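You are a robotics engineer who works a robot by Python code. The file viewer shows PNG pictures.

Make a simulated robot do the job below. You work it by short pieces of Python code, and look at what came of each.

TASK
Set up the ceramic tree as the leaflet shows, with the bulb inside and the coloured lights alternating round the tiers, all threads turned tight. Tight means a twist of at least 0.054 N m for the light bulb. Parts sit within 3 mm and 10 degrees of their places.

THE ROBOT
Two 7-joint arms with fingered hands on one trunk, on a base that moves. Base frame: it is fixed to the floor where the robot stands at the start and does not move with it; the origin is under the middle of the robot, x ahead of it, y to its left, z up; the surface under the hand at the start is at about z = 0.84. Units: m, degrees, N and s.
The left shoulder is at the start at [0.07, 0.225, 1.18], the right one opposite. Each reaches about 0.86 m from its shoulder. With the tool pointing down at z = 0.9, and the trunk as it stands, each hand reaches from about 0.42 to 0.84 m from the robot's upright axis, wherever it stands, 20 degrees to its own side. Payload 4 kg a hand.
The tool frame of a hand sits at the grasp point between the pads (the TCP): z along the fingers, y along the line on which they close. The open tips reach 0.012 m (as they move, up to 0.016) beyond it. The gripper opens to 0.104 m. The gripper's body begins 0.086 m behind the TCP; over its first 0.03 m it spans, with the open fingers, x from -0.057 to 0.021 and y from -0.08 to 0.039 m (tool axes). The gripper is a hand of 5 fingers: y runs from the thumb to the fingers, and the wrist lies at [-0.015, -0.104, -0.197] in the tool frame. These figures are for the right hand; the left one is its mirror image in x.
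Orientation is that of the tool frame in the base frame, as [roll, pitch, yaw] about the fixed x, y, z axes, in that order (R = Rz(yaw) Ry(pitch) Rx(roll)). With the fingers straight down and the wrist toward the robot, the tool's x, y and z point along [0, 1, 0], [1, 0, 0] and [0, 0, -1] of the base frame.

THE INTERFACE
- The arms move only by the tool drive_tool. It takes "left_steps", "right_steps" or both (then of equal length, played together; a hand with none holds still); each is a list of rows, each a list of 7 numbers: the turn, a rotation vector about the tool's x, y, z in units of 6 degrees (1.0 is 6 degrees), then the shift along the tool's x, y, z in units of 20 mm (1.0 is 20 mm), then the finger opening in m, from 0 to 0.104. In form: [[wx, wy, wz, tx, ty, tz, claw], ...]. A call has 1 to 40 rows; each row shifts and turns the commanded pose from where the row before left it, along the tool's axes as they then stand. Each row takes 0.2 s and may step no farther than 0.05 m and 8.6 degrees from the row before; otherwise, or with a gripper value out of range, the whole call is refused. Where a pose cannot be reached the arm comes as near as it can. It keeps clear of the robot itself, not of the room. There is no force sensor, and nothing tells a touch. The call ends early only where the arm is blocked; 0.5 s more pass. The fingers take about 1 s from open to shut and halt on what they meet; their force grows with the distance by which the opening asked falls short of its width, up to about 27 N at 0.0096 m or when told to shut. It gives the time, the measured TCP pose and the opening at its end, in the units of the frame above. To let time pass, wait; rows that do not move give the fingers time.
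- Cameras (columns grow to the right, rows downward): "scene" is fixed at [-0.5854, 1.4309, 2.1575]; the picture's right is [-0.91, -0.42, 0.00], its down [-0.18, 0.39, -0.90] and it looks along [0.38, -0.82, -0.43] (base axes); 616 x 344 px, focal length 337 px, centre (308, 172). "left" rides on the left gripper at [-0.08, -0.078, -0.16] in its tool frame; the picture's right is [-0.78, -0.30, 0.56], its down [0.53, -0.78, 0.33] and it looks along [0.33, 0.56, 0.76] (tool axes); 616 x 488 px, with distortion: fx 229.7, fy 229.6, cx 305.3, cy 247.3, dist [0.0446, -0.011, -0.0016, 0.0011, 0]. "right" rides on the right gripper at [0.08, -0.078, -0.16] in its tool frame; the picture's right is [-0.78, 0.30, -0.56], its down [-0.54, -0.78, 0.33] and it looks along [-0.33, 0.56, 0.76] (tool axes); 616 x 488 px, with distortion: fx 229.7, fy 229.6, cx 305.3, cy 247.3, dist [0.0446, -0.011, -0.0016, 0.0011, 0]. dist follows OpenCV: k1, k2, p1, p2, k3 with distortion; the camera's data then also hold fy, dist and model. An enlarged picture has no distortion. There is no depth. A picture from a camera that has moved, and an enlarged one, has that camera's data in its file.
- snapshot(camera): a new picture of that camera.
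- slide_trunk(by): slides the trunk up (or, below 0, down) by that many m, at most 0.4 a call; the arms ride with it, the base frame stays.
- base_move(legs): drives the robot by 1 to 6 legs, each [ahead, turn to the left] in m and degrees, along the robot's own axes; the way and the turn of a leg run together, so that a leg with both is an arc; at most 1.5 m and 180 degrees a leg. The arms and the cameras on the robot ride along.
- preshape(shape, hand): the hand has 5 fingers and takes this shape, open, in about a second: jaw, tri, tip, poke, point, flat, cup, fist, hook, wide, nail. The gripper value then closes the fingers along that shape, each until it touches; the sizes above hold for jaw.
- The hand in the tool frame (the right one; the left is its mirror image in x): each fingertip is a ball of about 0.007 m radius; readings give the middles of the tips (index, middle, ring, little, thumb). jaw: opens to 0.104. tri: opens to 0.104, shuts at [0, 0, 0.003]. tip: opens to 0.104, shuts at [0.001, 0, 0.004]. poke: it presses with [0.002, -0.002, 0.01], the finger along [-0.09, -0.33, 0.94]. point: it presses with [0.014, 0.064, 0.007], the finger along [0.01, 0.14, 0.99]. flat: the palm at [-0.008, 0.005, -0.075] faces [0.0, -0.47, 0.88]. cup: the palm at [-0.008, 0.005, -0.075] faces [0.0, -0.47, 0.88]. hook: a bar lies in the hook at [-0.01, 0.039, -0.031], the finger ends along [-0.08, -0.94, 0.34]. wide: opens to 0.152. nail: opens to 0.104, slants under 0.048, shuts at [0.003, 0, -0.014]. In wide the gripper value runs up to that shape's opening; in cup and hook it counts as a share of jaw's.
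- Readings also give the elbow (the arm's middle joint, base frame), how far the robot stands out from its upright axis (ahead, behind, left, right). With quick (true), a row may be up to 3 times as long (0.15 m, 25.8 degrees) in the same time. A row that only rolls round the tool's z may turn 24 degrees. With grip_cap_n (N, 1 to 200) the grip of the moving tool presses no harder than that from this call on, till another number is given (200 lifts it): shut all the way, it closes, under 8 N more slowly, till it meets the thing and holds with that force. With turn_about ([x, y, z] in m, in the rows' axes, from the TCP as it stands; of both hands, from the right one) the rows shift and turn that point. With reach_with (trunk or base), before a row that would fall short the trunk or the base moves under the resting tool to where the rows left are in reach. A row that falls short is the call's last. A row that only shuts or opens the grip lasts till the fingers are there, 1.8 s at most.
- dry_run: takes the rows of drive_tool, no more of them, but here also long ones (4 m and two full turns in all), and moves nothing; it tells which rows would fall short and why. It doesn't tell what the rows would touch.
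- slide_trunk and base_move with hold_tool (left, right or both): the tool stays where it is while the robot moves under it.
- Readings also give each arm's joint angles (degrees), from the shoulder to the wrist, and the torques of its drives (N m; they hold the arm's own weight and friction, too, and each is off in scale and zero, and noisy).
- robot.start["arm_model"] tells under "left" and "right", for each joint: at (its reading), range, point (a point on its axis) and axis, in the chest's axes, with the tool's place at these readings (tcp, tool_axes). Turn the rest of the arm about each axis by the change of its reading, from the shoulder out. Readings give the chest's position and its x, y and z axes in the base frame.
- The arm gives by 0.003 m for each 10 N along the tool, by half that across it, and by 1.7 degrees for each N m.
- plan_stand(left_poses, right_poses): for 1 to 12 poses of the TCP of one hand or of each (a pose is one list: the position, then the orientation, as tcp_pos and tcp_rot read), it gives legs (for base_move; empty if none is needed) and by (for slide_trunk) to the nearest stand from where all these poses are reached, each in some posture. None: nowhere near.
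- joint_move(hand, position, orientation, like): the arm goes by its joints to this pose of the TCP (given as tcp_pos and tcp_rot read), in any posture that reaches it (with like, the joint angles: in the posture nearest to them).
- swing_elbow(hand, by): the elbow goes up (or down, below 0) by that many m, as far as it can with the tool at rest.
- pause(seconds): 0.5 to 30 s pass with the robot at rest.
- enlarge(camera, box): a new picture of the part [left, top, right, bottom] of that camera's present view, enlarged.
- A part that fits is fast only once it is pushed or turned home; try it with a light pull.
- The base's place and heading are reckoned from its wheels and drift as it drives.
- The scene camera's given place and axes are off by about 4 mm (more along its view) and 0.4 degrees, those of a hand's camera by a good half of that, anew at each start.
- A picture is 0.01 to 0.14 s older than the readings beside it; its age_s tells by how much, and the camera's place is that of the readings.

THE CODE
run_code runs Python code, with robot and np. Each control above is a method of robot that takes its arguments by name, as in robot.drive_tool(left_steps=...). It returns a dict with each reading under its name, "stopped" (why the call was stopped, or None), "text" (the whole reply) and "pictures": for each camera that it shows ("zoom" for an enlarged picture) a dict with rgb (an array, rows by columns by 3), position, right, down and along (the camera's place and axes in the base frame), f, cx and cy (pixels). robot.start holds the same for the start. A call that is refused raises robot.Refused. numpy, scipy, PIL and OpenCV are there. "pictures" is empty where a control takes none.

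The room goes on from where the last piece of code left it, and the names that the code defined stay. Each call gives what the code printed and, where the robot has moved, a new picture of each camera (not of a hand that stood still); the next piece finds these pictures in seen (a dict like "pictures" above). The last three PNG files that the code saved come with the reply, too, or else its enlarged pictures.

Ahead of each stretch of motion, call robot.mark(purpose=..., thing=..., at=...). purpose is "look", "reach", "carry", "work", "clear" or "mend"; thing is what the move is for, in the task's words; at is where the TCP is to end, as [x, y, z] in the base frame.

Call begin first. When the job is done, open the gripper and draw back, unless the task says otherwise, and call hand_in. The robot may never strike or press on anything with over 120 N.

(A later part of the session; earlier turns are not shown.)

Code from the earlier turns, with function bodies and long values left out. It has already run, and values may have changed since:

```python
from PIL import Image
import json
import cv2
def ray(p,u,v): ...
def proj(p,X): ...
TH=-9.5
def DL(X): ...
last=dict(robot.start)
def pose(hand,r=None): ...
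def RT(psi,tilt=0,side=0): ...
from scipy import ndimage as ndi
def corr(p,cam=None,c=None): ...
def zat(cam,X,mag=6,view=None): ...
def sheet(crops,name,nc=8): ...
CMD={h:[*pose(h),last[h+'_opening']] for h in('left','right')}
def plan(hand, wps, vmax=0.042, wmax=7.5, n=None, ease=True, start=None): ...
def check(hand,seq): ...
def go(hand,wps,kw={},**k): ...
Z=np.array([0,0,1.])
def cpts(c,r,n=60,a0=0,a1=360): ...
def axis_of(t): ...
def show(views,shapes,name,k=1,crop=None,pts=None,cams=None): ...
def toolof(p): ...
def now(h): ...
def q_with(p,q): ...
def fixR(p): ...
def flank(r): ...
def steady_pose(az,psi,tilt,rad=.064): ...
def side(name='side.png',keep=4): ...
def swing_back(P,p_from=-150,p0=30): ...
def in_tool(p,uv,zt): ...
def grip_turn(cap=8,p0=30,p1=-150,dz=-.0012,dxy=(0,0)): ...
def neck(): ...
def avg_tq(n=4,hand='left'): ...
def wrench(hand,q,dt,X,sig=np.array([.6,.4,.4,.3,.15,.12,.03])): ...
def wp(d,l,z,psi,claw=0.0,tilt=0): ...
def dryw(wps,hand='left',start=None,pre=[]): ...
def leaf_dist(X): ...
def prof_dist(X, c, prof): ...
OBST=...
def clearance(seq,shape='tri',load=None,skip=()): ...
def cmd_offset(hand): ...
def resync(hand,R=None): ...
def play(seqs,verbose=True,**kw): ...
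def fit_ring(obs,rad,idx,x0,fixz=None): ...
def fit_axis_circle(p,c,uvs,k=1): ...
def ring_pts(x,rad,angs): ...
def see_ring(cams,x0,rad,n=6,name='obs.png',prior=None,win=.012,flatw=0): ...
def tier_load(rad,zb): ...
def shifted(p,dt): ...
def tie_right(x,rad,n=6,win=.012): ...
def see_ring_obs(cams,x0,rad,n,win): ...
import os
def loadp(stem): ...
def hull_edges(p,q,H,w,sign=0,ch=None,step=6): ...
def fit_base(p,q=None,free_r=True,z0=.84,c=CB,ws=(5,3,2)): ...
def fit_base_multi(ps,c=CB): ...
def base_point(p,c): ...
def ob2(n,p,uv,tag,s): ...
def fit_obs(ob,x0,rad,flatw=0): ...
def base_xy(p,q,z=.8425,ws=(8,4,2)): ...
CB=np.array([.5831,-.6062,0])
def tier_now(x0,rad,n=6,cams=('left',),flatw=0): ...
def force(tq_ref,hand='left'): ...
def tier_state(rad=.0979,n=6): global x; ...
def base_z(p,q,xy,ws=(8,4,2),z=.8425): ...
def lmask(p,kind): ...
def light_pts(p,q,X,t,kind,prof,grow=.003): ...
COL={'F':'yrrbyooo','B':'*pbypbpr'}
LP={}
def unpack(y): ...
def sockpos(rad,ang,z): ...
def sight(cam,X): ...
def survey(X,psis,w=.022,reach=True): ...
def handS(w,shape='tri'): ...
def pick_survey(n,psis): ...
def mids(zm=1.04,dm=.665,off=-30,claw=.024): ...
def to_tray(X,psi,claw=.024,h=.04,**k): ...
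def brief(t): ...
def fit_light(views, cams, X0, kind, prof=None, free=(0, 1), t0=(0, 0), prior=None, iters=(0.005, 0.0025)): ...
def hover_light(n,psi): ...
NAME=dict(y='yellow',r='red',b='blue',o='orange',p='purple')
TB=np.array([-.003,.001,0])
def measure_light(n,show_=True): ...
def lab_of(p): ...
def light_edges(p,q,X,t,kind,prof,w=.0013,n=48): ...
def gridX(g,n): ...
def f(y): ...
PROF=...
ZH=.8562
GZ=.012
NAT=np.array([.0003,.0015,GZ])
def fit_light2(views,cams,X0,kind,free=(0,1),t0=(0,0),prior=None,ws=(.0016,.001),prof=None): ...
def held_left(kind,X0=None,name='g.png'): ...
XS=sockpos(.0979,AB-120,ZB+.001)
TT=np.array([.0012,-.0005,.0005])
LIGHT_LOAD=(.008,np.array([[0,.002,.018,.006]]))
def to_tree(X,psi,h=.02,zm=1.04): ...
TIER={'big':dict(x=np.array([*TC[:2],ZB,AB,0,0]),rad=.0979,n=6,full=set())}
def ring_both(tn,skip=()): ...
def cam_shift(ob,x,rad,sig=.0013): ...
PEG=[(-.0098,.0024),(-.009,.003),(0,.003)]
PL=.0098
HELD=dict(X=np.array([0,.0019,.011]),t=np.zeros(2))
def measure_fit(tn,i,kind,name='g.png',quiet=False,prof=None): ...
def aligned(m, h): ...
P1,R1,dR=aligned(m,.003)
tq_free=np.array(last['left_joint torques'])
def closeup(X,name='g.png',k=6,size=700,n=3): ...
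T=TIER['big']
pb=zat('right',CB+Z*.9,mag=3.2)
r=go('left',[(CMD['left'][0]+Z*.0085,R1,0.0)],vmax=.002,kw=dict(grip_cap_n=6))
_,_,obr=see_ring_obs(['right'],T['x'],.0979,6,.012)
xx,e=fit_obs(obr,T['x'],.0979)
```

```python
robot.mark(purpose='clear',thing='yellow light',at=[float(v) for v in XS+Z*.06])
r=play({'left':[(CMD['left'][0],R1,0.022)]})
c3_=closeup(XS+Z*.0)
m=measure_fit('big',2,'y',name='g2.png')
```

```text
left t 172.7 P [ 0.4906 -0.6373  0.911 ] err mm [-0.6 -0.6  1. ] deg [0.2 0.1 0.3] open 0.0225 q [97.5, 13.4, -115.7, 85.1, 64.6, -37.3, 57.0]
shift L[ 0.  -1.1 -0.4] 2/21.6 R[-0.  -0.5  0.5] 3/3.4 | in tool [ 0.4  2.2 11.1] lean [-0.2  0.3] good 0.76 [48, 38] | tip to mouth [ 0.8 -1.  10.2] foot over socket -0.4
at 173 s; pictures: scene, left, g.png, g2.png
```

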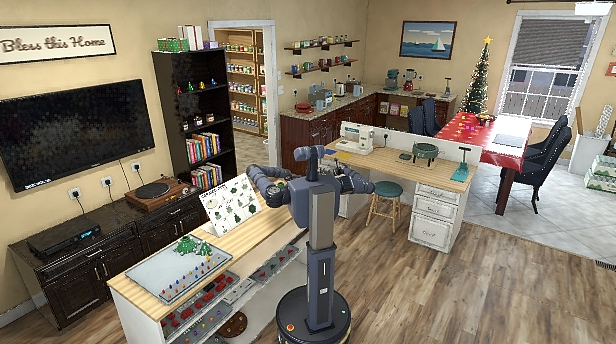

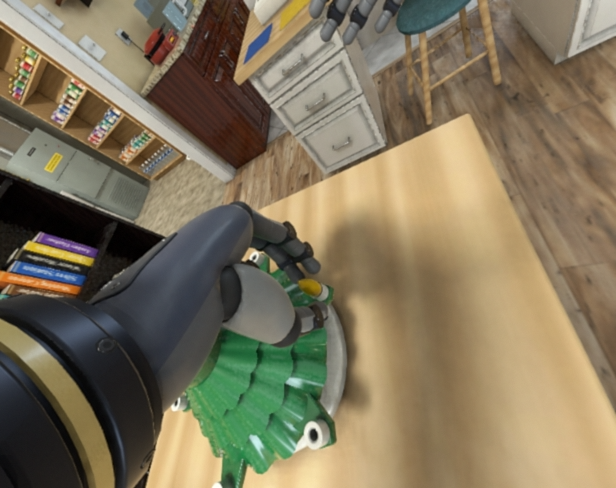

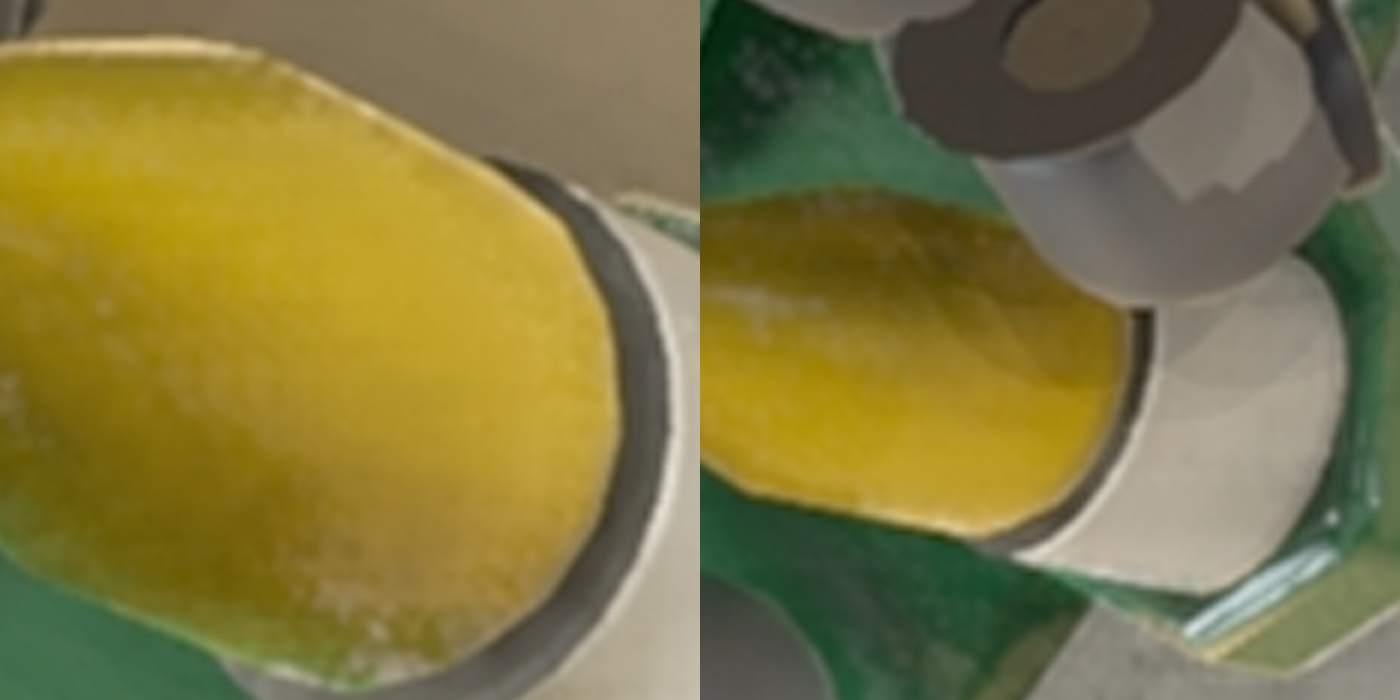

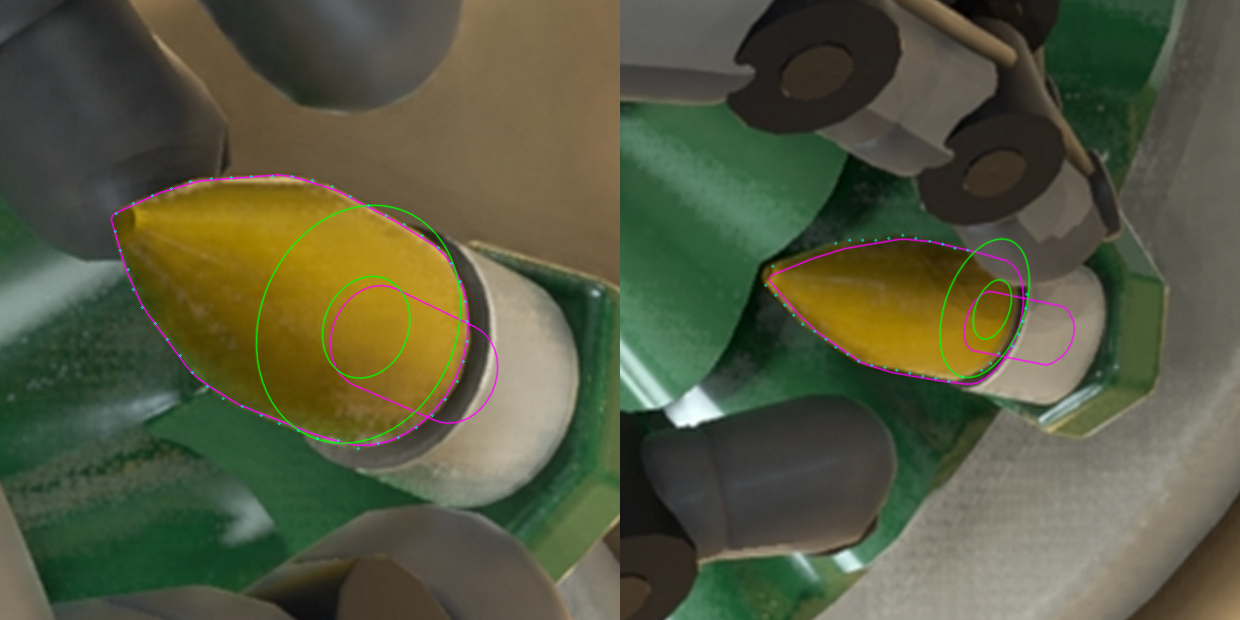

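```python
def socket_shift(p,XS,rng=.0045,q=None):
    # camera shift (across the ray) that puts the modelled socket on the seen one
    q=q or corr(p);lab=lab_of(p);L=lab[...,0];ch=np.hypot(lab[...,1],lab[...,2])
    sc=p['f']/((XS-q['position'])@q['along']);n=40
    I0=proj(q,cpts(XS-Z*.001,.0024,n));I1=proj(q,cpts(XS-Z*.0007,.0039,n));O0=proj(q,cpts(XS,.0064,n));O1=proj(q,cpts(XS,.0079,n))
    cen=proj(q,XS);up=proj(q,XS+Z*.005)-cen;far=((O0-cen)@up)>-.15*np.linalg.norm(O0-cen,axis=1)*np.linalg.norm(up)
    B0=proj(q,cpts(XS-Z*.0103,.0064,n));B1=proj(q,cpts(XS-Z*.0103,.0079,n))
    at=lambda A,P:ndi.map_coordinates(A,[P[...,1],P[...,0]],order=1,mode='nearest')
    def score(D):
        D=D[:,None,:];li,lo=at(L,I0+D),at(L,I1+D)
        s1=(np.clip((lo-li)/(lo+5),0,.6)*(at(ch,I1+D)<18)*(at(ch,I0+D)<25)).mean(1)/.6
        def ed(A,B_,k):
            dd=np.sqrt(sum((w*(at(lab[...,c],A[k]+D)-at(lab[...,c],B_[k]+D)))**2 for c,w in enumerate((.6,1,1))))
            return (np.clip(dd,0,22)*(at(ch,A[k]+D)<18)*(at(L,A[k]+D)>30)).mean(1)/22
        return s1+.35*ed(O0,O1,far)+.35*ed(B0,B1,~far)
    g=np.arange(-rng*sc,rng*sc,1.);D=np.stack(np.meshgrid(g,g),-1).reshape(-1,2);s=score(D);d0=D[s.argmax()]
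    g=np.arange(-5,5.01,.5);D=d0+np.stack(np.meshgrid(g,g),-1).reshape(-1,2);s=score(D);w=np.clip(s-(s.max()-.06),0,None);d=(D*w[:,None]).sum(0)/w.sum()
    o,dr=ray(q,*(cen+d));v=XS-o
    return v-dr*(v@dr),round(float(s.max()),2)
fl=sorted(os.listdir('pics'),key=lambda f:int(f.split('_')[0]))
zz=[f[:-5] for f in fl if f.endswith('zoom.json')]
def findp(Pt,cam):
    out=[]
    for s_ in zz[-200:]:
        d=json.load(open(f'pics/{s_}.json'));p={k:np.array(v) if isinstance(v,list) else v for k,v in d.items()};p['cam']=cam
        if np.abs(proj(corr(p),Pt)-[308,244]).max()<60 and abs(p['f']-1378)<120 and (p['position'][0]<.3)==(cam=='right'): out.append(s_)
    return out
cl_=findp(XS+Z*.016,'left');cr_=findp(XS+Z*.02,'right');print(cl_[:6],cr_[:6])
ims=[]
for s_,cam in [(s_,'left') for s_ in cl_[:3]]+[(s_,'right') for s_ in cr_[:3]]:
    p_=loadp(s_);p_['cam']=cam;sh,sc_=socket_shift(p_,XS);print(s_,sh,sc_)
    show([p_],[(XS,.007),(XS-Z*.001,.0031)],'t.png',k=2,crop=(XS,260),cams=[shifted(p_,sh)]);ims.append(np.array(Image.open('t.png')))
os.remove('t.png');sheet(ims,'g.png',6)
```

```text
['920_zoom', '946_zoom', '962_zoom', '981_zoom', '1000_zoom', '1129_zoom'] ['927_zoom', '934_zoom', '1131_zoom', '1164_zoom', '1183_zoom', '1202_zoom']
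920_zoom [-0.0004  0.0039 -0.0017] 1.6
946_zoom [-0.0012 -0.0004  0.0002] 1.61
962_zoom [-0.0004  0.0013 -0.0006] 1.6
927_zoom [ 0.0024 -0.0008  0.0019] 0.31
934_zoom [0.0015 0.0004 0.002 ] 0.34
1131_zoom [-0.0007  0.0009  0.0001] 1.62
at 173 s; pictures: g.png
```

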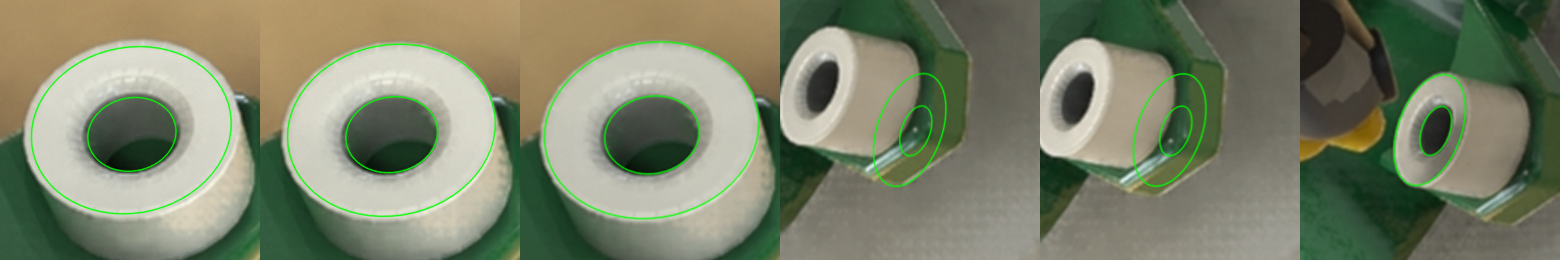

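```python
ims=[]
for s_,cam in [(s_,'left') for s_ in cl_[5:8]]+[(s_,'right') for s_ in cr_[2:5]]:
    p_=loadp(s_);p_['cam']=cam;sh,sc_=socket_shift(p_,XS);print(s_,sh,sc_)
    show([p_],[(XS,.007),(XS-Z*.001,.0031)],'t.png',k=2,crop=(XS,260),cams=[shifted(p_,sh)]);ims.append(np.array(Image.open('t.png')))
os.remove('t.png');sheet(ims,'g.png',6)
TIER['big']['full'].add(2);TIER['big']['x'][:4]=[.5836,-.6058,.8983,-40.6]
def sock(tn,i): T=TIER[tn];return ring_pts(T['x'],T['rad'],[-360/T['n']*i])[0]+Z*.001
def add_light_obst(tn,i): X=sock(tn,i);OBST[f'{tn}{i}']=(X,[(r,X[2]+z) for r,z in [(0,.026),(.004,.018),(.007,.011),(.008,-.012)]])
add_light_obst('big',2)
def psi_now(): return np.degrees(np.arctan2(*CMD['left'][1][[1,0],1]))-TH
def vet(sl,load=None,skip=(),extra=[],lim=.004):
    c_=check('left',sl+extra);cl=clearance(sl,load=load,skip=skip);bad={k:v for k,v in cl.items() if v[0]<(lim if k!='leaf' else .03)}
    if not c_.startswith('every') or bad: raise RuntimeError(f'{c_} {bad}')
    return min([v[0] for v in cl.values()]+[.08])
def path_to_light(n,psi,top=None):
    P0,R0,_=CMD['left'];d0,l0,z0=DL(P0);ps0=psi_now();X=LP[n]-TB-RT(psi)@[NAT[0],NAT[1],0];d,l,_=DL(X)
    zt=max(z0+.06,top or 1.005)
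    return [(P0+Z*.03,R0,.024),wp(d0-.004,l0+.012,zt,ps0+(-55-ps0)*.15,.024)]+mids(zm=max(1.04,zt+.01),claw=.024)+[wp(d+.03,l-.035 if l>.42 else l-.01,ZH+GZ+.07,psi-4,.024),(X+Z*(GZ+.024),RT(psi),.024)]
def see_light(n,X0=None,ws=(.004,.0016,.001)):
    k=COL[n[0]][int(n[1])];p=zat('left',LP[n]+Z*.012);Pp,Rp=toolof(p)
    r0=fit_light([p],[corr(p)],LP[n],k,iters=(.008,.003));X0=r0[0][:3]
    y,C,g=fit_light2([p],[corr(p)],X0,k,free=(0,1,2),prior=[.01,.01,.0012,1,1],ws=(.002,.001));off=Rp.T@(y[:3]-Pp)
    print(f'  {n} moved {np.round((y[:3]-LP[n])*1e3,1)} in tool {np.round(off*1e3,1)} good {g} {len(C[0])}')
    show([p],[(PROF,y[:3],y[3:])],'t.png',k=1,crop=(y[:3]+Z*.01,300),pts=C);TILES.append(np.array(Image.open('t.png')));os.remove('t.png')
    if g<.6 or len(C[0])<22 or np.abs(y[:3]-LP[n]).max()>.005: raise RuntimeError('light not seen well')
    return off
TILES=[]
def pick_light(n,psi,top=None):
    k=COL[n[0]][int(n[1])];robot.mark(purpose='reach',thing=NAME[k]+' light',at=[float(v) for v in LP[n]+Z*GZ])
    sl=plan('left',path_to_light(n,psi,top));vet(sl,extra=[(sl[-1][0]-Z*.027,sl[-1][1],.024)],lim=.002);play({'left':sl})
    return grasp_light(n)
def grasp_light(n):
    R=CMD['left'][1];off=see_light(n);Pg=CMD['left'][0]+R@(off-NAT)
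    play({'left':plan('left',[(Pg+Z*.014,R,.023),(Pg,R,.022)],vmax=.012)},verbose=False)
    off=see_light(n);dv_=R@(off-NAT)
    if np.abs(dv_).max()>.005: raise RuntimeError('off')
    Pg=CMD['left'][0]+dv_*(np.linalg.norm(dv_)>.001)
    r=play({'left':[(Pg,R,.019),(Pg,R,0.0)] if np.linalg.norm(dv_)>.001 else [(Pg,R,0.0)]},grip_cap_n=6)
    k=COL[n[0]][int(n[1])];Pp,Rp=now('left');p=zat('left',Pp)
    y,C,g=fit_light2([p],[corr(p)],Pp+Rp@NAT,k,free=(0,1,2,3,4),prior=[.002,.002,.001,.06,.06],ws=(.003,.0016,.001))
    print('  held',np.round(Rp.T@(y[:3]-Pp)*1e3,1),'lean',np.degrees(y[3:]).round(1),g,len(C[0]),r['left_opening'])
    show([p],[(PROF,y[:3],y[3:])],'t.png',k=1,crop=(y[:3]+Z*.01,300),pts=C);TILES.append(np.array(Image.open('t.png')));os.remove('t.png')
    if g<.5 or np.degrees(np.hypot(*y[3:]))>8: raise RuntimeError('bad grip')
    OBST.pop(n,None);HELD['X']=np.array([0,.002,.0112]);HELD['t']=np.zeros(2)
def carry_light(tn,i,psi,kind,top=None,h=.023):
    XS=sock(tn,i);robot.mark(purpose='carry',thing=NAME[kind]+' light',at=[float(v) for v in XS+Z*GZ])
    P0,R0,_=CMD['left'];up=[(P0+Z*z,R0,0.0) for z in(.003,.009,.018)]
    d0,l0,z0=DL(P0);ps0=psi_now();R=RT(psi);Pe=XS+Z*h-R@HELD['X']-TT;d,l,z=DL(Pe);zt=max(z+.055,top or 1.005)
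    wl=[(P0+Z*.04,R0,0.0),wp(d0+.03,l0-.04 if l0>.42 else l0-.01,z0+.09,ps0-4,0.0)]+mids(zm=max(1.04,zt+.01),claw=0.0)[::-1]+[wp(d-.004,l+.012,zt,psi+(-55-psi)*.12,0.0),(Pe+Z*.02,R,0.0),(Pe,R,0.0)]
    sl=up+plan('left',wl,start=up[-1]);vet(sl[3:],load=LIGHT_LOAD,extra=[(Pe-Z*(h+.002),R,0.0)]);play({'left':sl})
def measure_fit(tn,i,kind,prof=None,use=('left','right'),sh0=None):
    prof=prof or PROF;XS=sock(tn,i);Pp,Rp=now('left');X0=Pp+Rp@HELD['X'];Xc=(X0+XS)/2+Z*.005
    V={c:zat(c,Xc) for c in use};sh={};sc={}
    for c in use:
        if sh0 and c in sh0: sh[c],sc[c]=sh0[c],9
        else: sh[c],sc[c]=socket_shift(V[c],XS)
    Q={c:shifted(V[c],sh[c]) for c in use};X0=X0+sh['left']
    pr=[.002,.002,.002,.06,.06] if len(use)==2 else [.001,.001,.0005,.04,.04]
    y,C,g=fit_light2([V[c] for c in use],[Q[c] for c in use],X0,kind,free=(0,1,2,3,4),t0=HELD['t'],prior=pr,ws=(.003,.0016,.001),prof=prof)
    HELD['X']=Rp.T@(y[:3]-Pp-sh['left']);HELD['t']=y[3:].copy();tip=y[:3]-axis_of(y[3:])*PL;err=XS-tip
    print('  '+' '.join(f"{c[0].upper()}{np.round(sh[c]*1e3,1)}/{sc[c]}" for c in use)+f" | in tool {np.round(HELD['X']*1e3,1)} lean {np.degrees(y[3:]).round(1)} good {g} {[len(c) for c in C]} | tip to mouth {np.round(err*1e3,1)} foot {(y[2]-XS[2])*1e3:.1f}")
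    for c,cp in zip(use,C):
        show([V[c]],[(prof,y[:3],y[3:]),(PEG,y[:3],y[3:]),(XS,.007),(XS-Z*.001,.003)],'t.png',k=1 if c=='left' else 1.7,crop=(Xc,300),pts=[cp],cams=[Q[c]]);TILES.append(np.array(Image.open('t.png')));os.remove('t.png')
    return dict(y=y,tip=tip,err=err,XS=XS,g=g,P=Pp+sh['left'],n=[len(c) for c in C],sc=sc,sh=sh)
def tiles(name='g.png',nc=5):
    global TILES
    sheet(TILES,name,nc);TILES=[]
pick_survey('F2',range(15,136,15));pick_survey('F1',range(15,136,15))
```

```text
1129_zoom [ 0.0004 -0.0018  0.0008] 1.16
1136_zoom [ 0.0003 -0.0018  0.0008] 1.17
1162_zoom [ 0.0009 -0.0005  0.0007] 1.21
1131_zoom [-0.0007  0.0009  0.0001] 1.62
1164_zoom [-0.0007  0.001   0.    ] 1.58
1183_zoom [0.0002 0.0003 0.0005] 0.44
F2 15:7 30:8 45:6 60:1 75:-0 90:3 105:-0 120:1 135:5
F1 15:7 30:8 45:6 60:1 75:-0 90:3 105:-0 120:1 135:5
at 173 s; pictures: g.png
```

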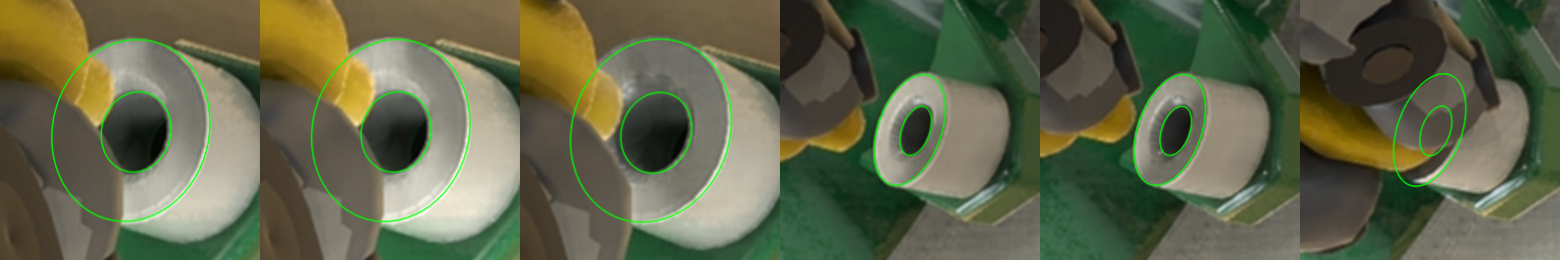

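```python
pick_survey('B7',range(15,136,15))
pick_light('B7',50)
tiles()
```

```text
B7 15:17 30:20 45:18 60:13 75:10 90:8 105:10 120:13 135:12
left t 180.8 P [0.6209 0.5494 0.8889] err mm [-6.9 -1.1 -3.3] deg [0.  0.1 0.2] open 0.0239 q [125.6, 135.9, -75.5, 45.7, 51.3, -61.5, -12.6]
  B7 moved [ 0.7  2.8 -1. ] in tool [-0.6  6.8 33.8] good 0.98 42
  B7 moved [ 0.3  1.3 -0.9] in tool [ 2.   0.5 13.7] good 0.88 41
left t 183.5 P [0.6266 0.5541 0.8682] err mm [-4.   0.2 -0.5] deg [0.2 0.1 0.2] open 0.0053 q [127.4, 134.4, -76.7, 41.0, 51.3, -58.4, -15.0]
  held [ 0.5  0.3 13.5] lean [-0.7 -1.6] 0.74 39 0.0053
at 183 s; pictures: scene, left, g.png
```

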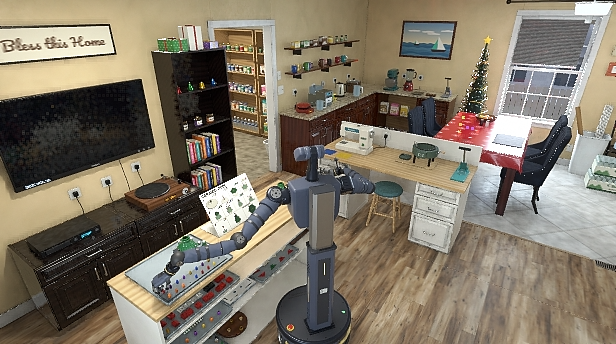

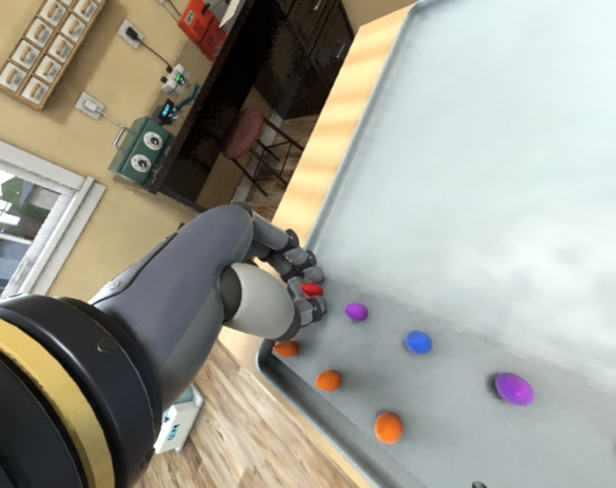

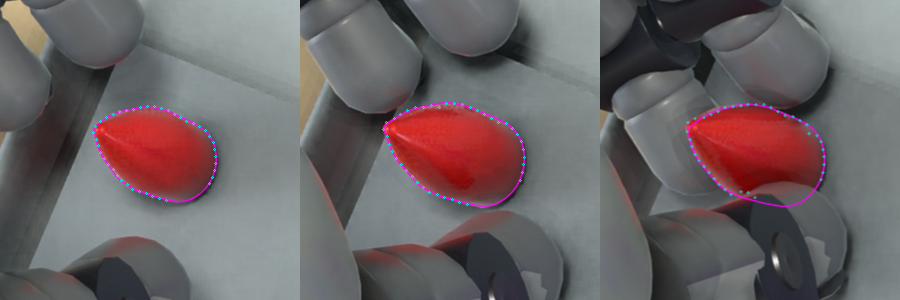

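```python
HELD['X']=np.array([0,.002,.0125])
carry_light('big',1,-25,'r')
m=measure_fit('big',1,'r');tiles()
```

```text
left t 191.9 P [ 0.5637 -0.7002  0.9343] err mm [1.  0.2 0. ] deg [-0.1  0.3  0.2] open 0.0061 q [92.5, -4.4, -107.7, 50.1, 67.3, -64.5, 75.7]
  L[1.7 0.4 1. ]/1.47 R[ 0.4 -0.2  0.5]/1.54 | in tool [ 0.5  1.2 12.2] lean [ 2.  -3.7] good 0.7 [35, 26] | tip to mouth [  0.1  -2.7 -13.3] foot 23.0
at 192 s; pictures: scene, left, g.png
```

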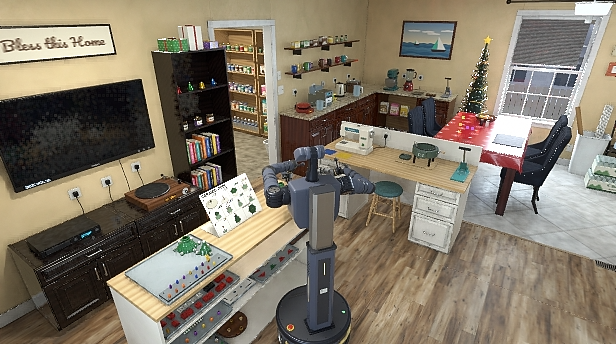

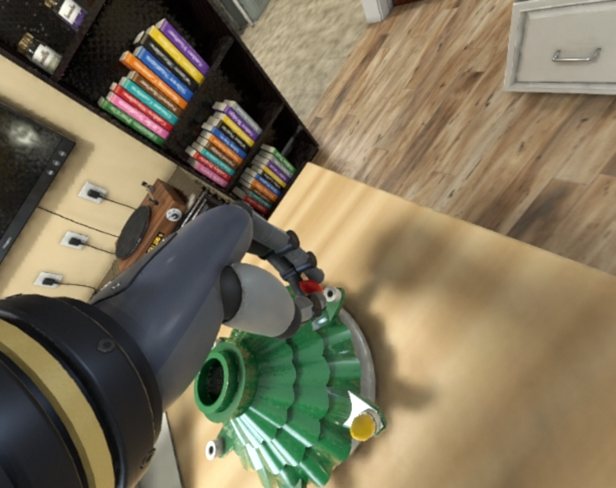

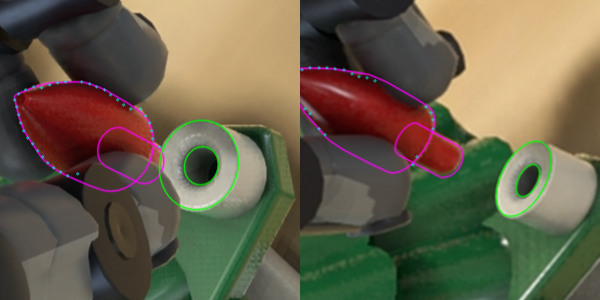

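```python
def pose_of(q): return {k:q[k] for k in('position','right','down','along')}
def good(m,use=('left','right')): return m['g']>=.55 and all(m['sc'][c]>.75 for c in use) and min(m['n'])>=10
def insert_light(tn,i,kind,m,use=('left','right'),prof=None,depth=.0008,label=None):
    XS=m['XS'];robot.mark(purpose='work',thing=label or NAME[kind]+' light',at=[float(v) for v in XS+Z*GZ])
    if not good(m,use): raise RuntimeError('poor measure')
    P1,R1,dR=aligned(m,.0035);HELD['t']=HELD['t']*(0 if np.abs(dR-np.eye(3)).max()>1e-9 else 1)
    play({'left':plan('left',[(P1,R1,0.0)],vmax=.005,wmax=2)},verbose=False)
    for k in range(2):
        m=measure_fit(tn,i,kind,use=use,prof=prof)
        if not good(m,use): raise RuntimeError('poor measure')
        if np.hypot(*m['err'][:2])<.0016: break
        if k==1: raise RuntimeError('not aligned')
        play({'left':[(CMD['left'][0]+np.r_[m['err'][:2]*.8,min(0,m['err'][2]+.003)],R1,0.0)]},verbose=False)
    if 'right' in use: pr=zat('right',XS+Z*.01);qR=pose_of(shifted(pr,m['sh']['right']))
    z0=(now('left')[0][2]+pose('left')[0][2])/2
    tq=np.array(last['left_joint torques']);P0=CMD['left'][0]+np.r_[m['err'][:2]*.8,0];dz=m['y'][2]-XS[2]-depth
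    play({'left':plan('left',[(P0-Z*.002,R1,0.0),(P0-Z*dz,R1,0.0)],vmax=.004)},verbose=False)
    for k in range(2):
        fk_=m['y'][2]-XS[2]+(now('left')[0][2]+pose('left')[0][2])/2-z0;foot=fk_;g=0
        if 'right' in use:
            p=zat('right',XS+Z*.01);q=dict(p);q.update(qR)
            y,C,g=fit_light2([p],[q],XS+Z*max(fk_,0),kind,free=(0,1,2),prior=[.0003,.0003,.003,1,1],ws=(.003,.0016,.001),prof=prof)
            if g>.5 and len(C[0])>=10: foot=y[2]-XS[2]
            show([p],[(prof or PROF,y[:3],y[3:]),(XS,.007)],'t.png',k=1.7,crop=(XS+Z*.008,300),pts=C,cams=[q]);TILES.append(np.array(Image.open('t.png')));os.remove('t.png')
        print(f'  foot by arm {fk_*1e3:.1f} by picture {foot*1e3:.1f} {g} F {force(tq)}')
        if foot<.003 or k==1: break
        play({'left':[(CMD['left'][0]-Z*(foot-.001),R1,0.0)]},verbose=False)
    if foot>.0035: raise RuntimeError('not in')
    return m
def release(tn,i,kind,label=None,claw=.022):
    XS=sock(tn,i);robot.mark(purpose='clear',thing=label or NAME[kind]+' light',at=[float(v) for v in XS+Z*.06])
    play({'left':[(CMD['left'][0],CMD['left'][1],claw)]})
    TIER[tn]['full'].add(i);add_light_obst(tn,i)
    for c in('left','right'):
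        p=zat(c,XS+Z*.006);show([p],[],'t.png',k=1.2 if c=='left' else 2,crop=(XS+Z*.006,300));TILES.append(np.array(Image.open('t.png')));os.remove('t.png')
m=insert_light('big',1,'r',m);release('big',1,'r');tiles()
```

```text
L[0.4 1.1 0.3]/0.8 R[ 0.5 -0.3  0.5]/1.29 | in tool [ 0.6  0.9 11.9] lean [-0.3 -2.1] good 0.75 [36, 27] | tip to mouth [ 1.  -1.6 -4.2] foot 13.9
  L[-0.1  0.7 -0. ]/0.59 R[ 0.4 -0.2  0.5]/1.36 | in tool [ 0.3  0.3 11.4] lean [ 0.3 -2.5] good 0.69 [35, 27] | tip to mouth [ 0.9  0.7 -3.9] foot 13.7
Traceback (most recent call last):
  File "code124", line 37, in <module>
    m=insert_light('big',1,'r',m);release('big',1,'r');tiles()
  File "code124", line 11, in insert_light
    if not good(m,use): raise RuntimeError('poor measure')
                        ^^^^^^^^^^^^^^^^^^^^^^^^^^^^^^^^^^
RuntimeError: poor measure
at 194 s; pictures: scene, left, 1329_zoom.png, 1333_zoom.png, 1335_zoom.png
```

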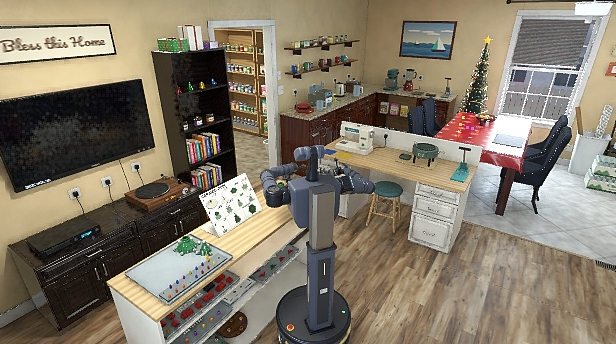

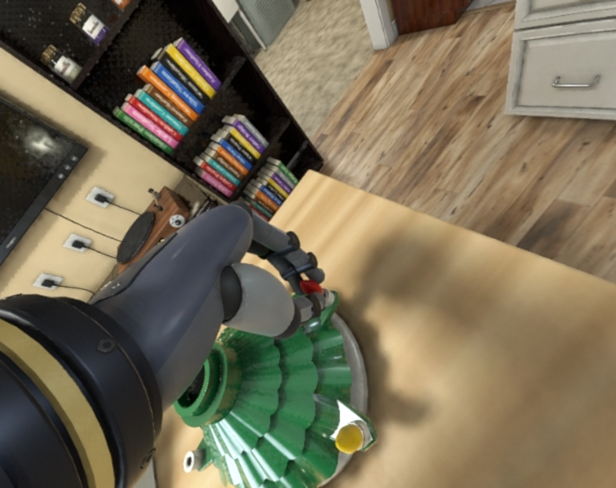

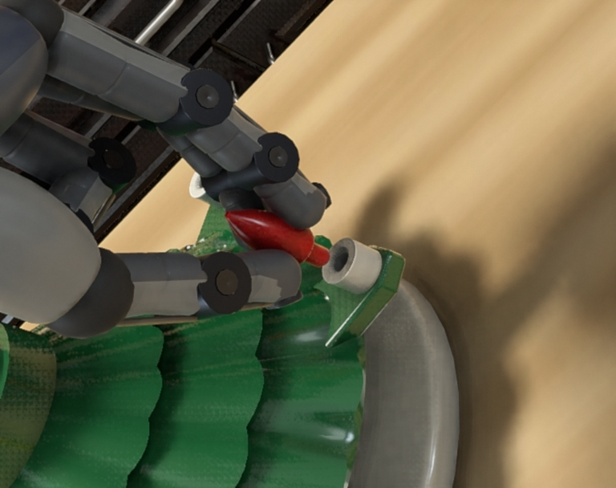

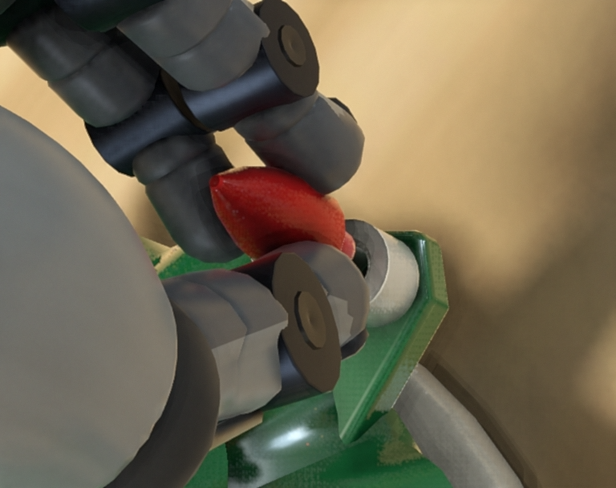

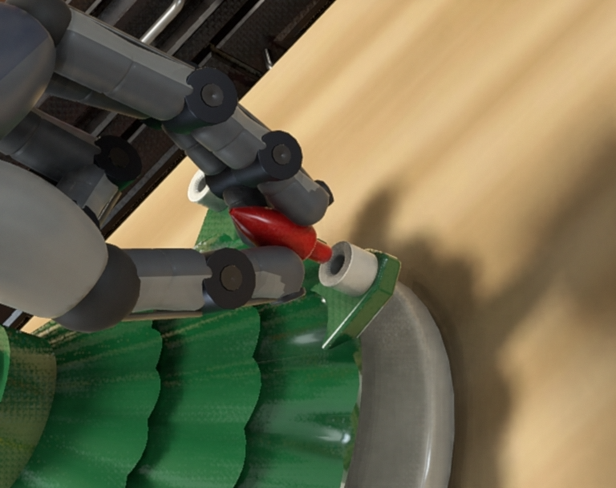

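```python
import inspect
m=measure_fit('big',1,'r');tiles()
```

```text
L[-0.1  0.7  0. ]/0.59 R[ 0.5 -0.3  0.5]/1.29 | in tool [ 0.4  0.6 11.5] lean [-0.2 -2.3] good 0.72 [34, 27] | tip to mouth [ 0.5  0.8 -3.8] foot 13.6
at 194 s; pictures: g.png
```

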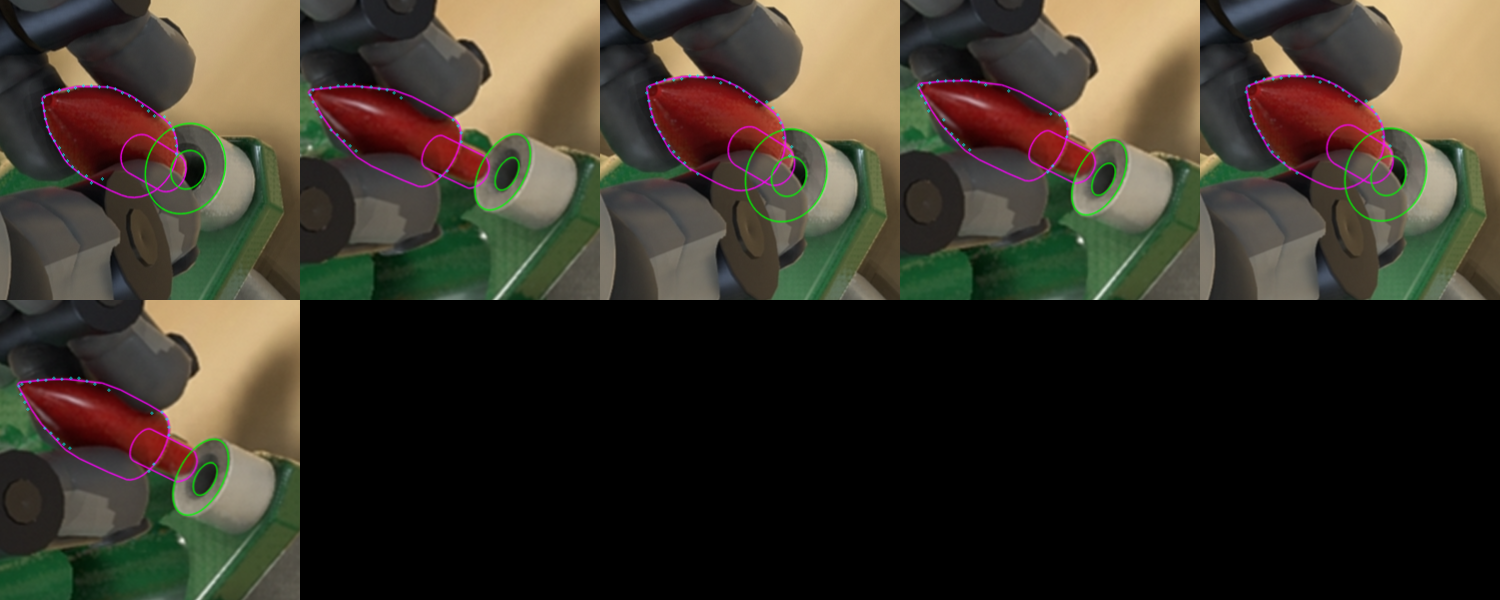

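```python
def good(m,use=('left','right')): return m['g']>=.55 and all(m['sc'][c]>(.5 if c=='left' else .75) for c in use) and min(m['n'])>=10
def lower_light(tn,i,kind,m,use=('left','right'),prof=None,depth=.0008):
    XS=m['XS'];R1=CMD['left'][1]
    if 'right' in use: pr=zat('right',XS+Z*.01);qR=pose_of(shifted(pr,m['sh']['right']))
    z0=(now('left')[0][2]+pose('left')[0][2])/2
    tq=np.array(last['left_joint torques']);P0=CMD['left'][0]+np.r_[m['err'][:2]*.8,0];dz=m['y'][2]-XS[2]-depth
    play({'left':plan('left',[(P0-Z*.002,R1,0.0),(P0-Z*dz,R1,0.0)],vmax=.004)},verbose=False)
    for k in range(2):
        fk_=m['y'][2]-XS[2]+(now('left')[0][2]+pose('left')[0][2])/2-z0;foot=fk_;g=0
        if 'right' in use:
            p=zat('right',XS+Z*.01);q=dict(p);q.update(qR)
            y,C,g=fit_light2([p],[q],XS+Z*max(fk_,0),kind,free=(0,1,2),prior=[.0003,.0003,.003,1,1],ws=(.003,.0016,.001),prof=prof)
            if g>.5 and len(C[0])>=10: foot=y[2]-XS[2]
            show([p],[(prof or PROF,y[:3],y[3:]),(XS,.007)],'t.png',k=1.7,crop=(XS+Z*.008,300),pts=C,cams=[q]);TILES.append(np.array(Image.open('t.png')));os.remove('t.png')
        print(f'  foot by arm {fk_*1e3:.1f} by picture {foot*1e3:.1f} {g} F {force(tq)}')
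        if foot<.003 or k==1: break
        play({'left':[(CMD['left'][0]-Z*(foot-.001),R1,0.0)]},verbose=False)
    if foot>.0035: raise RuntimeError('not in')
def insert_light(tn,i,kind,m,use=('left','right'),prof=None,depth=.0008,label=None,h=.005):
    XS=m['XS'];robot.mark(purpose='work',thing=label or NAME[kind]+' light',at=[float(v) for v in XS+Z*GZ])
    if not good(m,use): raise RuntimeError('poor measure')
    P1,R1,dR=aligned(m,h);HELD['t']=HELD['t']*(0 if np.abs(dR-np.eye(3)).max()>1e-9 else 1)
    play({'left':plan('left',[(P1,R1,0.0)],vmax=.005,wmax=2)},verbose=False)
    for k in range(2):
        m=measure_fit(tn,i,kind,use=use,prof=prof)
        if not good(m,use): raise RuntimeError('poor measure')
        if np.hypot(*m['err'][:2])<.0016: break
        if k==1: raise RuntimeError('not aligned')
        play({'left':[(CMD['left'][0]+np.r_[m['err'][:2]*.8,min(0,m['err'][2]+.004)],R1,0.0)]},verbose=False)
    lower_light(tn,i,kind,m,use,prof,depth)
    return m
robot.mark(purpose='work',thing='red light',at=[float(v) for v in sock('big',1)+Z*GZ])
lower_light('big',1,'r',m);tiles()
```

```text
foot by arm 0.9 by picture -0.5 0.67 F [-1.1 -0.1  1. ]
at 195 s; pictures: scene, left, g.png
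```

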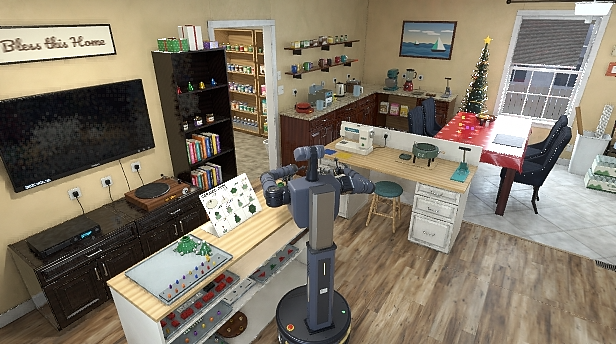

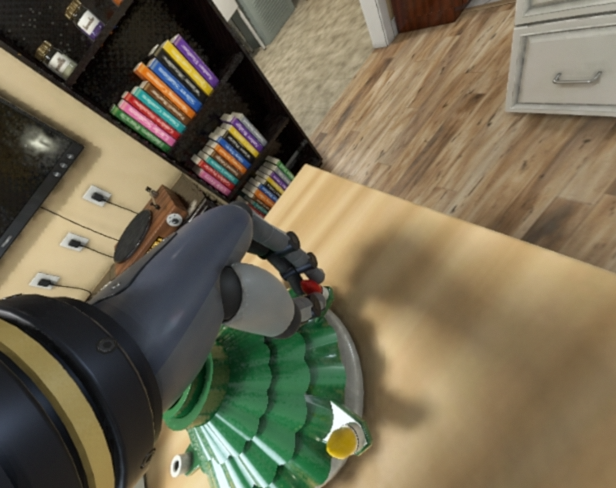

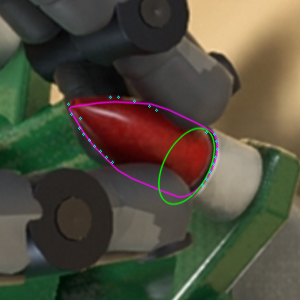

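```python
release('big',1,'r');tiles()
```

```text
left t 196.6 P [ 0.5626 -0.7034  0.9116] err mm [-0.7 -1.1  1. ] deg [-0.1  0.1  0.1] open 0.021 q [84.1, -1.7, -96.7, 53.9, 49.3, -66.8, 79.0]
at 197 s; pictures: scene, left, g.png
```

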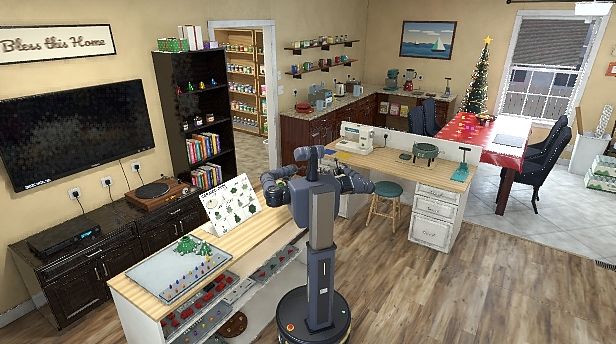

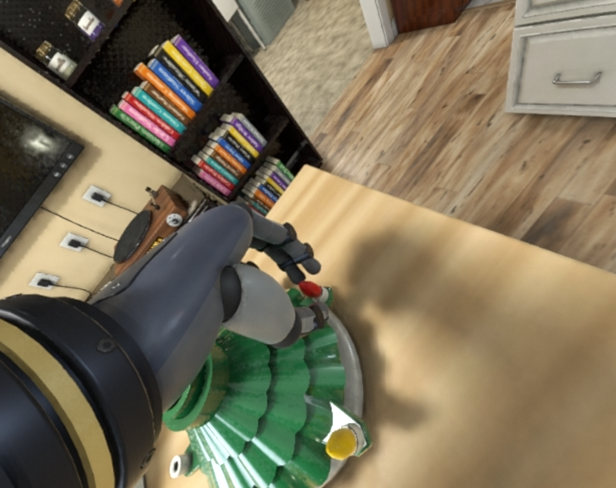

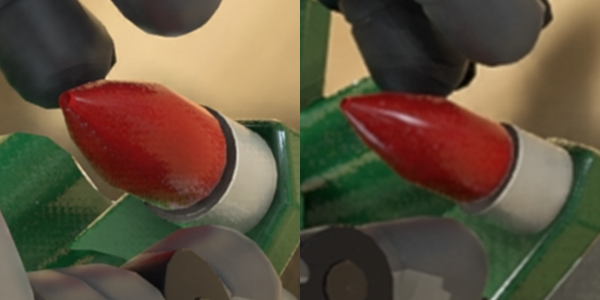

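```python
for n in ['F0','F1','F2','B3']: pick_survey(n,[10,20,30,40,50,60,70])
for i in (0,3,4,5):
    print(i,survey(sock('big',i),[-125,-115,-105,-95,-85,-75,-65,-50,-35,-20,-5,5,15]))
print({k:np.round(DL(v),3) for k,v in LP.items()})
```

```text
F0 10:-11 20:-11 30:-10 40:-8 50:-4 60:1 70:-0
F1 10:8 20:7 30:8 40:8 50:4 60:1 70:-0
F2 10:8 20:7 30:8 40:8 50:4 60:1 70:-0
B3 10:16 20:17 30:12 40:8 50:4 60:1 70:-0
0 -125:10/21X -115:13/20X -105:14/20X -95:12/20X -85:10/20 -75:8/20 -65:7/20 -50:5/20 -35:4/20 -20:5/21 -5:6/22 5:7/22 15:9/23X
3 -125:12/25 -115:10/25 -105:8/25 -95:6/25 -85:5/26 -75:3/26 -65:3/25 -50:3/25 -35:4/25 -20:3/24 -5:3/24 5:3/23 15:4/23
4 -125:3/26 -115:3/26 -105:3/25 -95:4/25 -85:4/25 -75:3/24 -65:3/24 -50:4/23 -35:5/22 -20:8/22 -5:11/21 5:13/21 15:14/20
5 -125:3/24 -115:3/23 -105:4/23 -95:5/22 -85:7/22 -75:9/21 -65:11/21 -50:14/20 -35:12/20 -20:9/20 -5:7/20 5:6/20 15:5/20
{'F0': array([0.479, 0.354, 0.856]), 'F1': array([0.478, 0.396, 0.856]), 'F2': array([0.478, 0.438, 0.856]), 'F3': array([0.477, 0.48 , 0.856]), 'F4': array([0.477, 0.522, 0.856]), 'F5': array([0.477, 0.564, 0.856]), 'F6': array([0.476, 0.606, 0.856]), 'F7': array([0.476, 0.648, 0.856]), 'B0': array([0.529, 0.354, 0.856]), 'B1': array([0.528, 0.396, 0.856]), 'B2': array([0.528, 0.438, 0.856]), 'B3': array([0.527, 0.48 , 0.856]), 'B4': array([0.527, 0.522, 0.856]), 'B5': array([0.527, 0.564, 0.856]), 'B6': array([0.526, 0.606, 0.856]), 'B7': array([0.526, 0.648, 0.856])}
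at 197 s; pictures: scene
```

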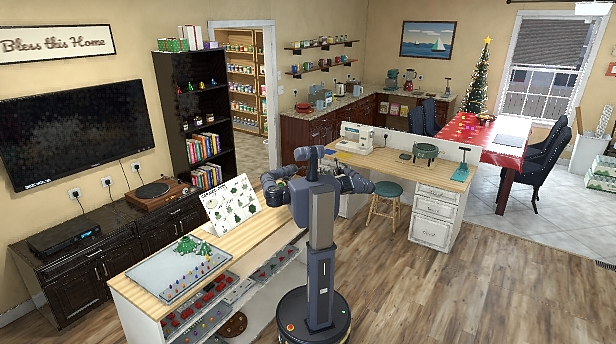

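```python
pick_light('B3',28)
carry_light('big',0,-85,'y')
m=measure_fit('big',0,'y');tiles()
```

```text
left t 204.2 P [0.5984 0.3885 0.8896] err mm [-2.8  3.5 -2.6] deg [-0.2  0.2 -0.1] open 0.0225 q [169.1, 146.6, -62.1, 90.8, 23.1, -99.8, -41.3]
  B3 moved [2.3 0.8 0.9] in tool [-1.4  2.8 34.4] good 1.0 40
time: 204.7
left_tcp_pos: [0.5985, 0.3874, 0.8878]
left_tcp_rot: [-179.8, 0.0, 108.4]
left_opening: 0.0218
left_shape: tri
left_fingertips: [[-0.0086, 0.0175, 0.0035], [0.0092, 0.0184, 0.0042], [0.025, -0.0068, -0.0549], [0.0356, -0.0073, -0.0611], [-0.0006, -0.0204, 0.0036]]
left_joint angles: [169.3, 146.8, -62.4, 91.0, 23.0, -99.5, -41.3]
left_joint torques: [-5.22, -15.38, -0.11, 4.25, 0.41, 0.67, 0.07]
left_elbow: [0.4074, 0.1183, 0.9224]
left hand out of reach, approached as far as the arm can: row 2 (row 2: joint 1, 2 at its end (1 is at the shoulder); short by 0.009 m and 0.0 degrees)
right_tcp_pos: [0.3524, -0.7987, 0.98]
right_tcp_rot: [-146.7, -64.2, 9.6]
right_opening: 0.0002
right_shape: flat
right_fingertips: [[0.012, 0.0963, -0.0239], [-0.0098, 0.1058, -0.0194], [-0.0328, 0.0985, -0.0239], [-0.0545, 0.076, -0.0364], [0.0403, 0.0559, -0.0473]]
right_joint angles: [42.7, 55.7, -38.9, 79.3, -65.7, 48.4, -149.9]
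right_joint torques: [16.07, 6.64, 5.91, 3.47, 0.64, -0.65, -0.49]
right_elbow: [-0.0952, -0.6687, 1.0518]
left joints allow a turn about the tool's z of: [110.0, 0.0]
trunk travel left (down, up): [-0.679, 0.261]
robot x, y, heading: [0.0977, -0.1702, -45.2]
stands out: [0.736, 0.27, 0.804, 0.565]
chest position: [0.1016, -0.17, 1.1838]
chest axes: [[0.7051, -0.7091, -0.0001], [0.7091, 0.7051, -0.0001], [0.0001, 0.0, 1.0]]
Traceback (most recent call last):
  File "code131", line 1, in <module>
    pick_light('B3',28)
    ~~~~~~~~~~^^^^^^^^^
  File "code121", line 32, in pick_light
    return grasp_light(n)
  File "code121", line 35, in grasp_light
    play({'left':plan('left',[(Pg+Z*.014,R,.023),(Pg,R,.022)],vmax=.012)},verbose=False)
    ~~~~^^^^^^^^^^^^^^^^^^^^^^^^^^^^^^^^^^^^^^^^^^^^^^^^^^^^^^^^^^^^^^^^^^^^^^^^^^^^^^^^
  File "code69", line 14, in play
    raise RuntimeError('move ended early: '+str(r['stopped']))
RuntimeError: move ended early: None
at 205 s; pictures: scene, left, 1412_zoom.png
```

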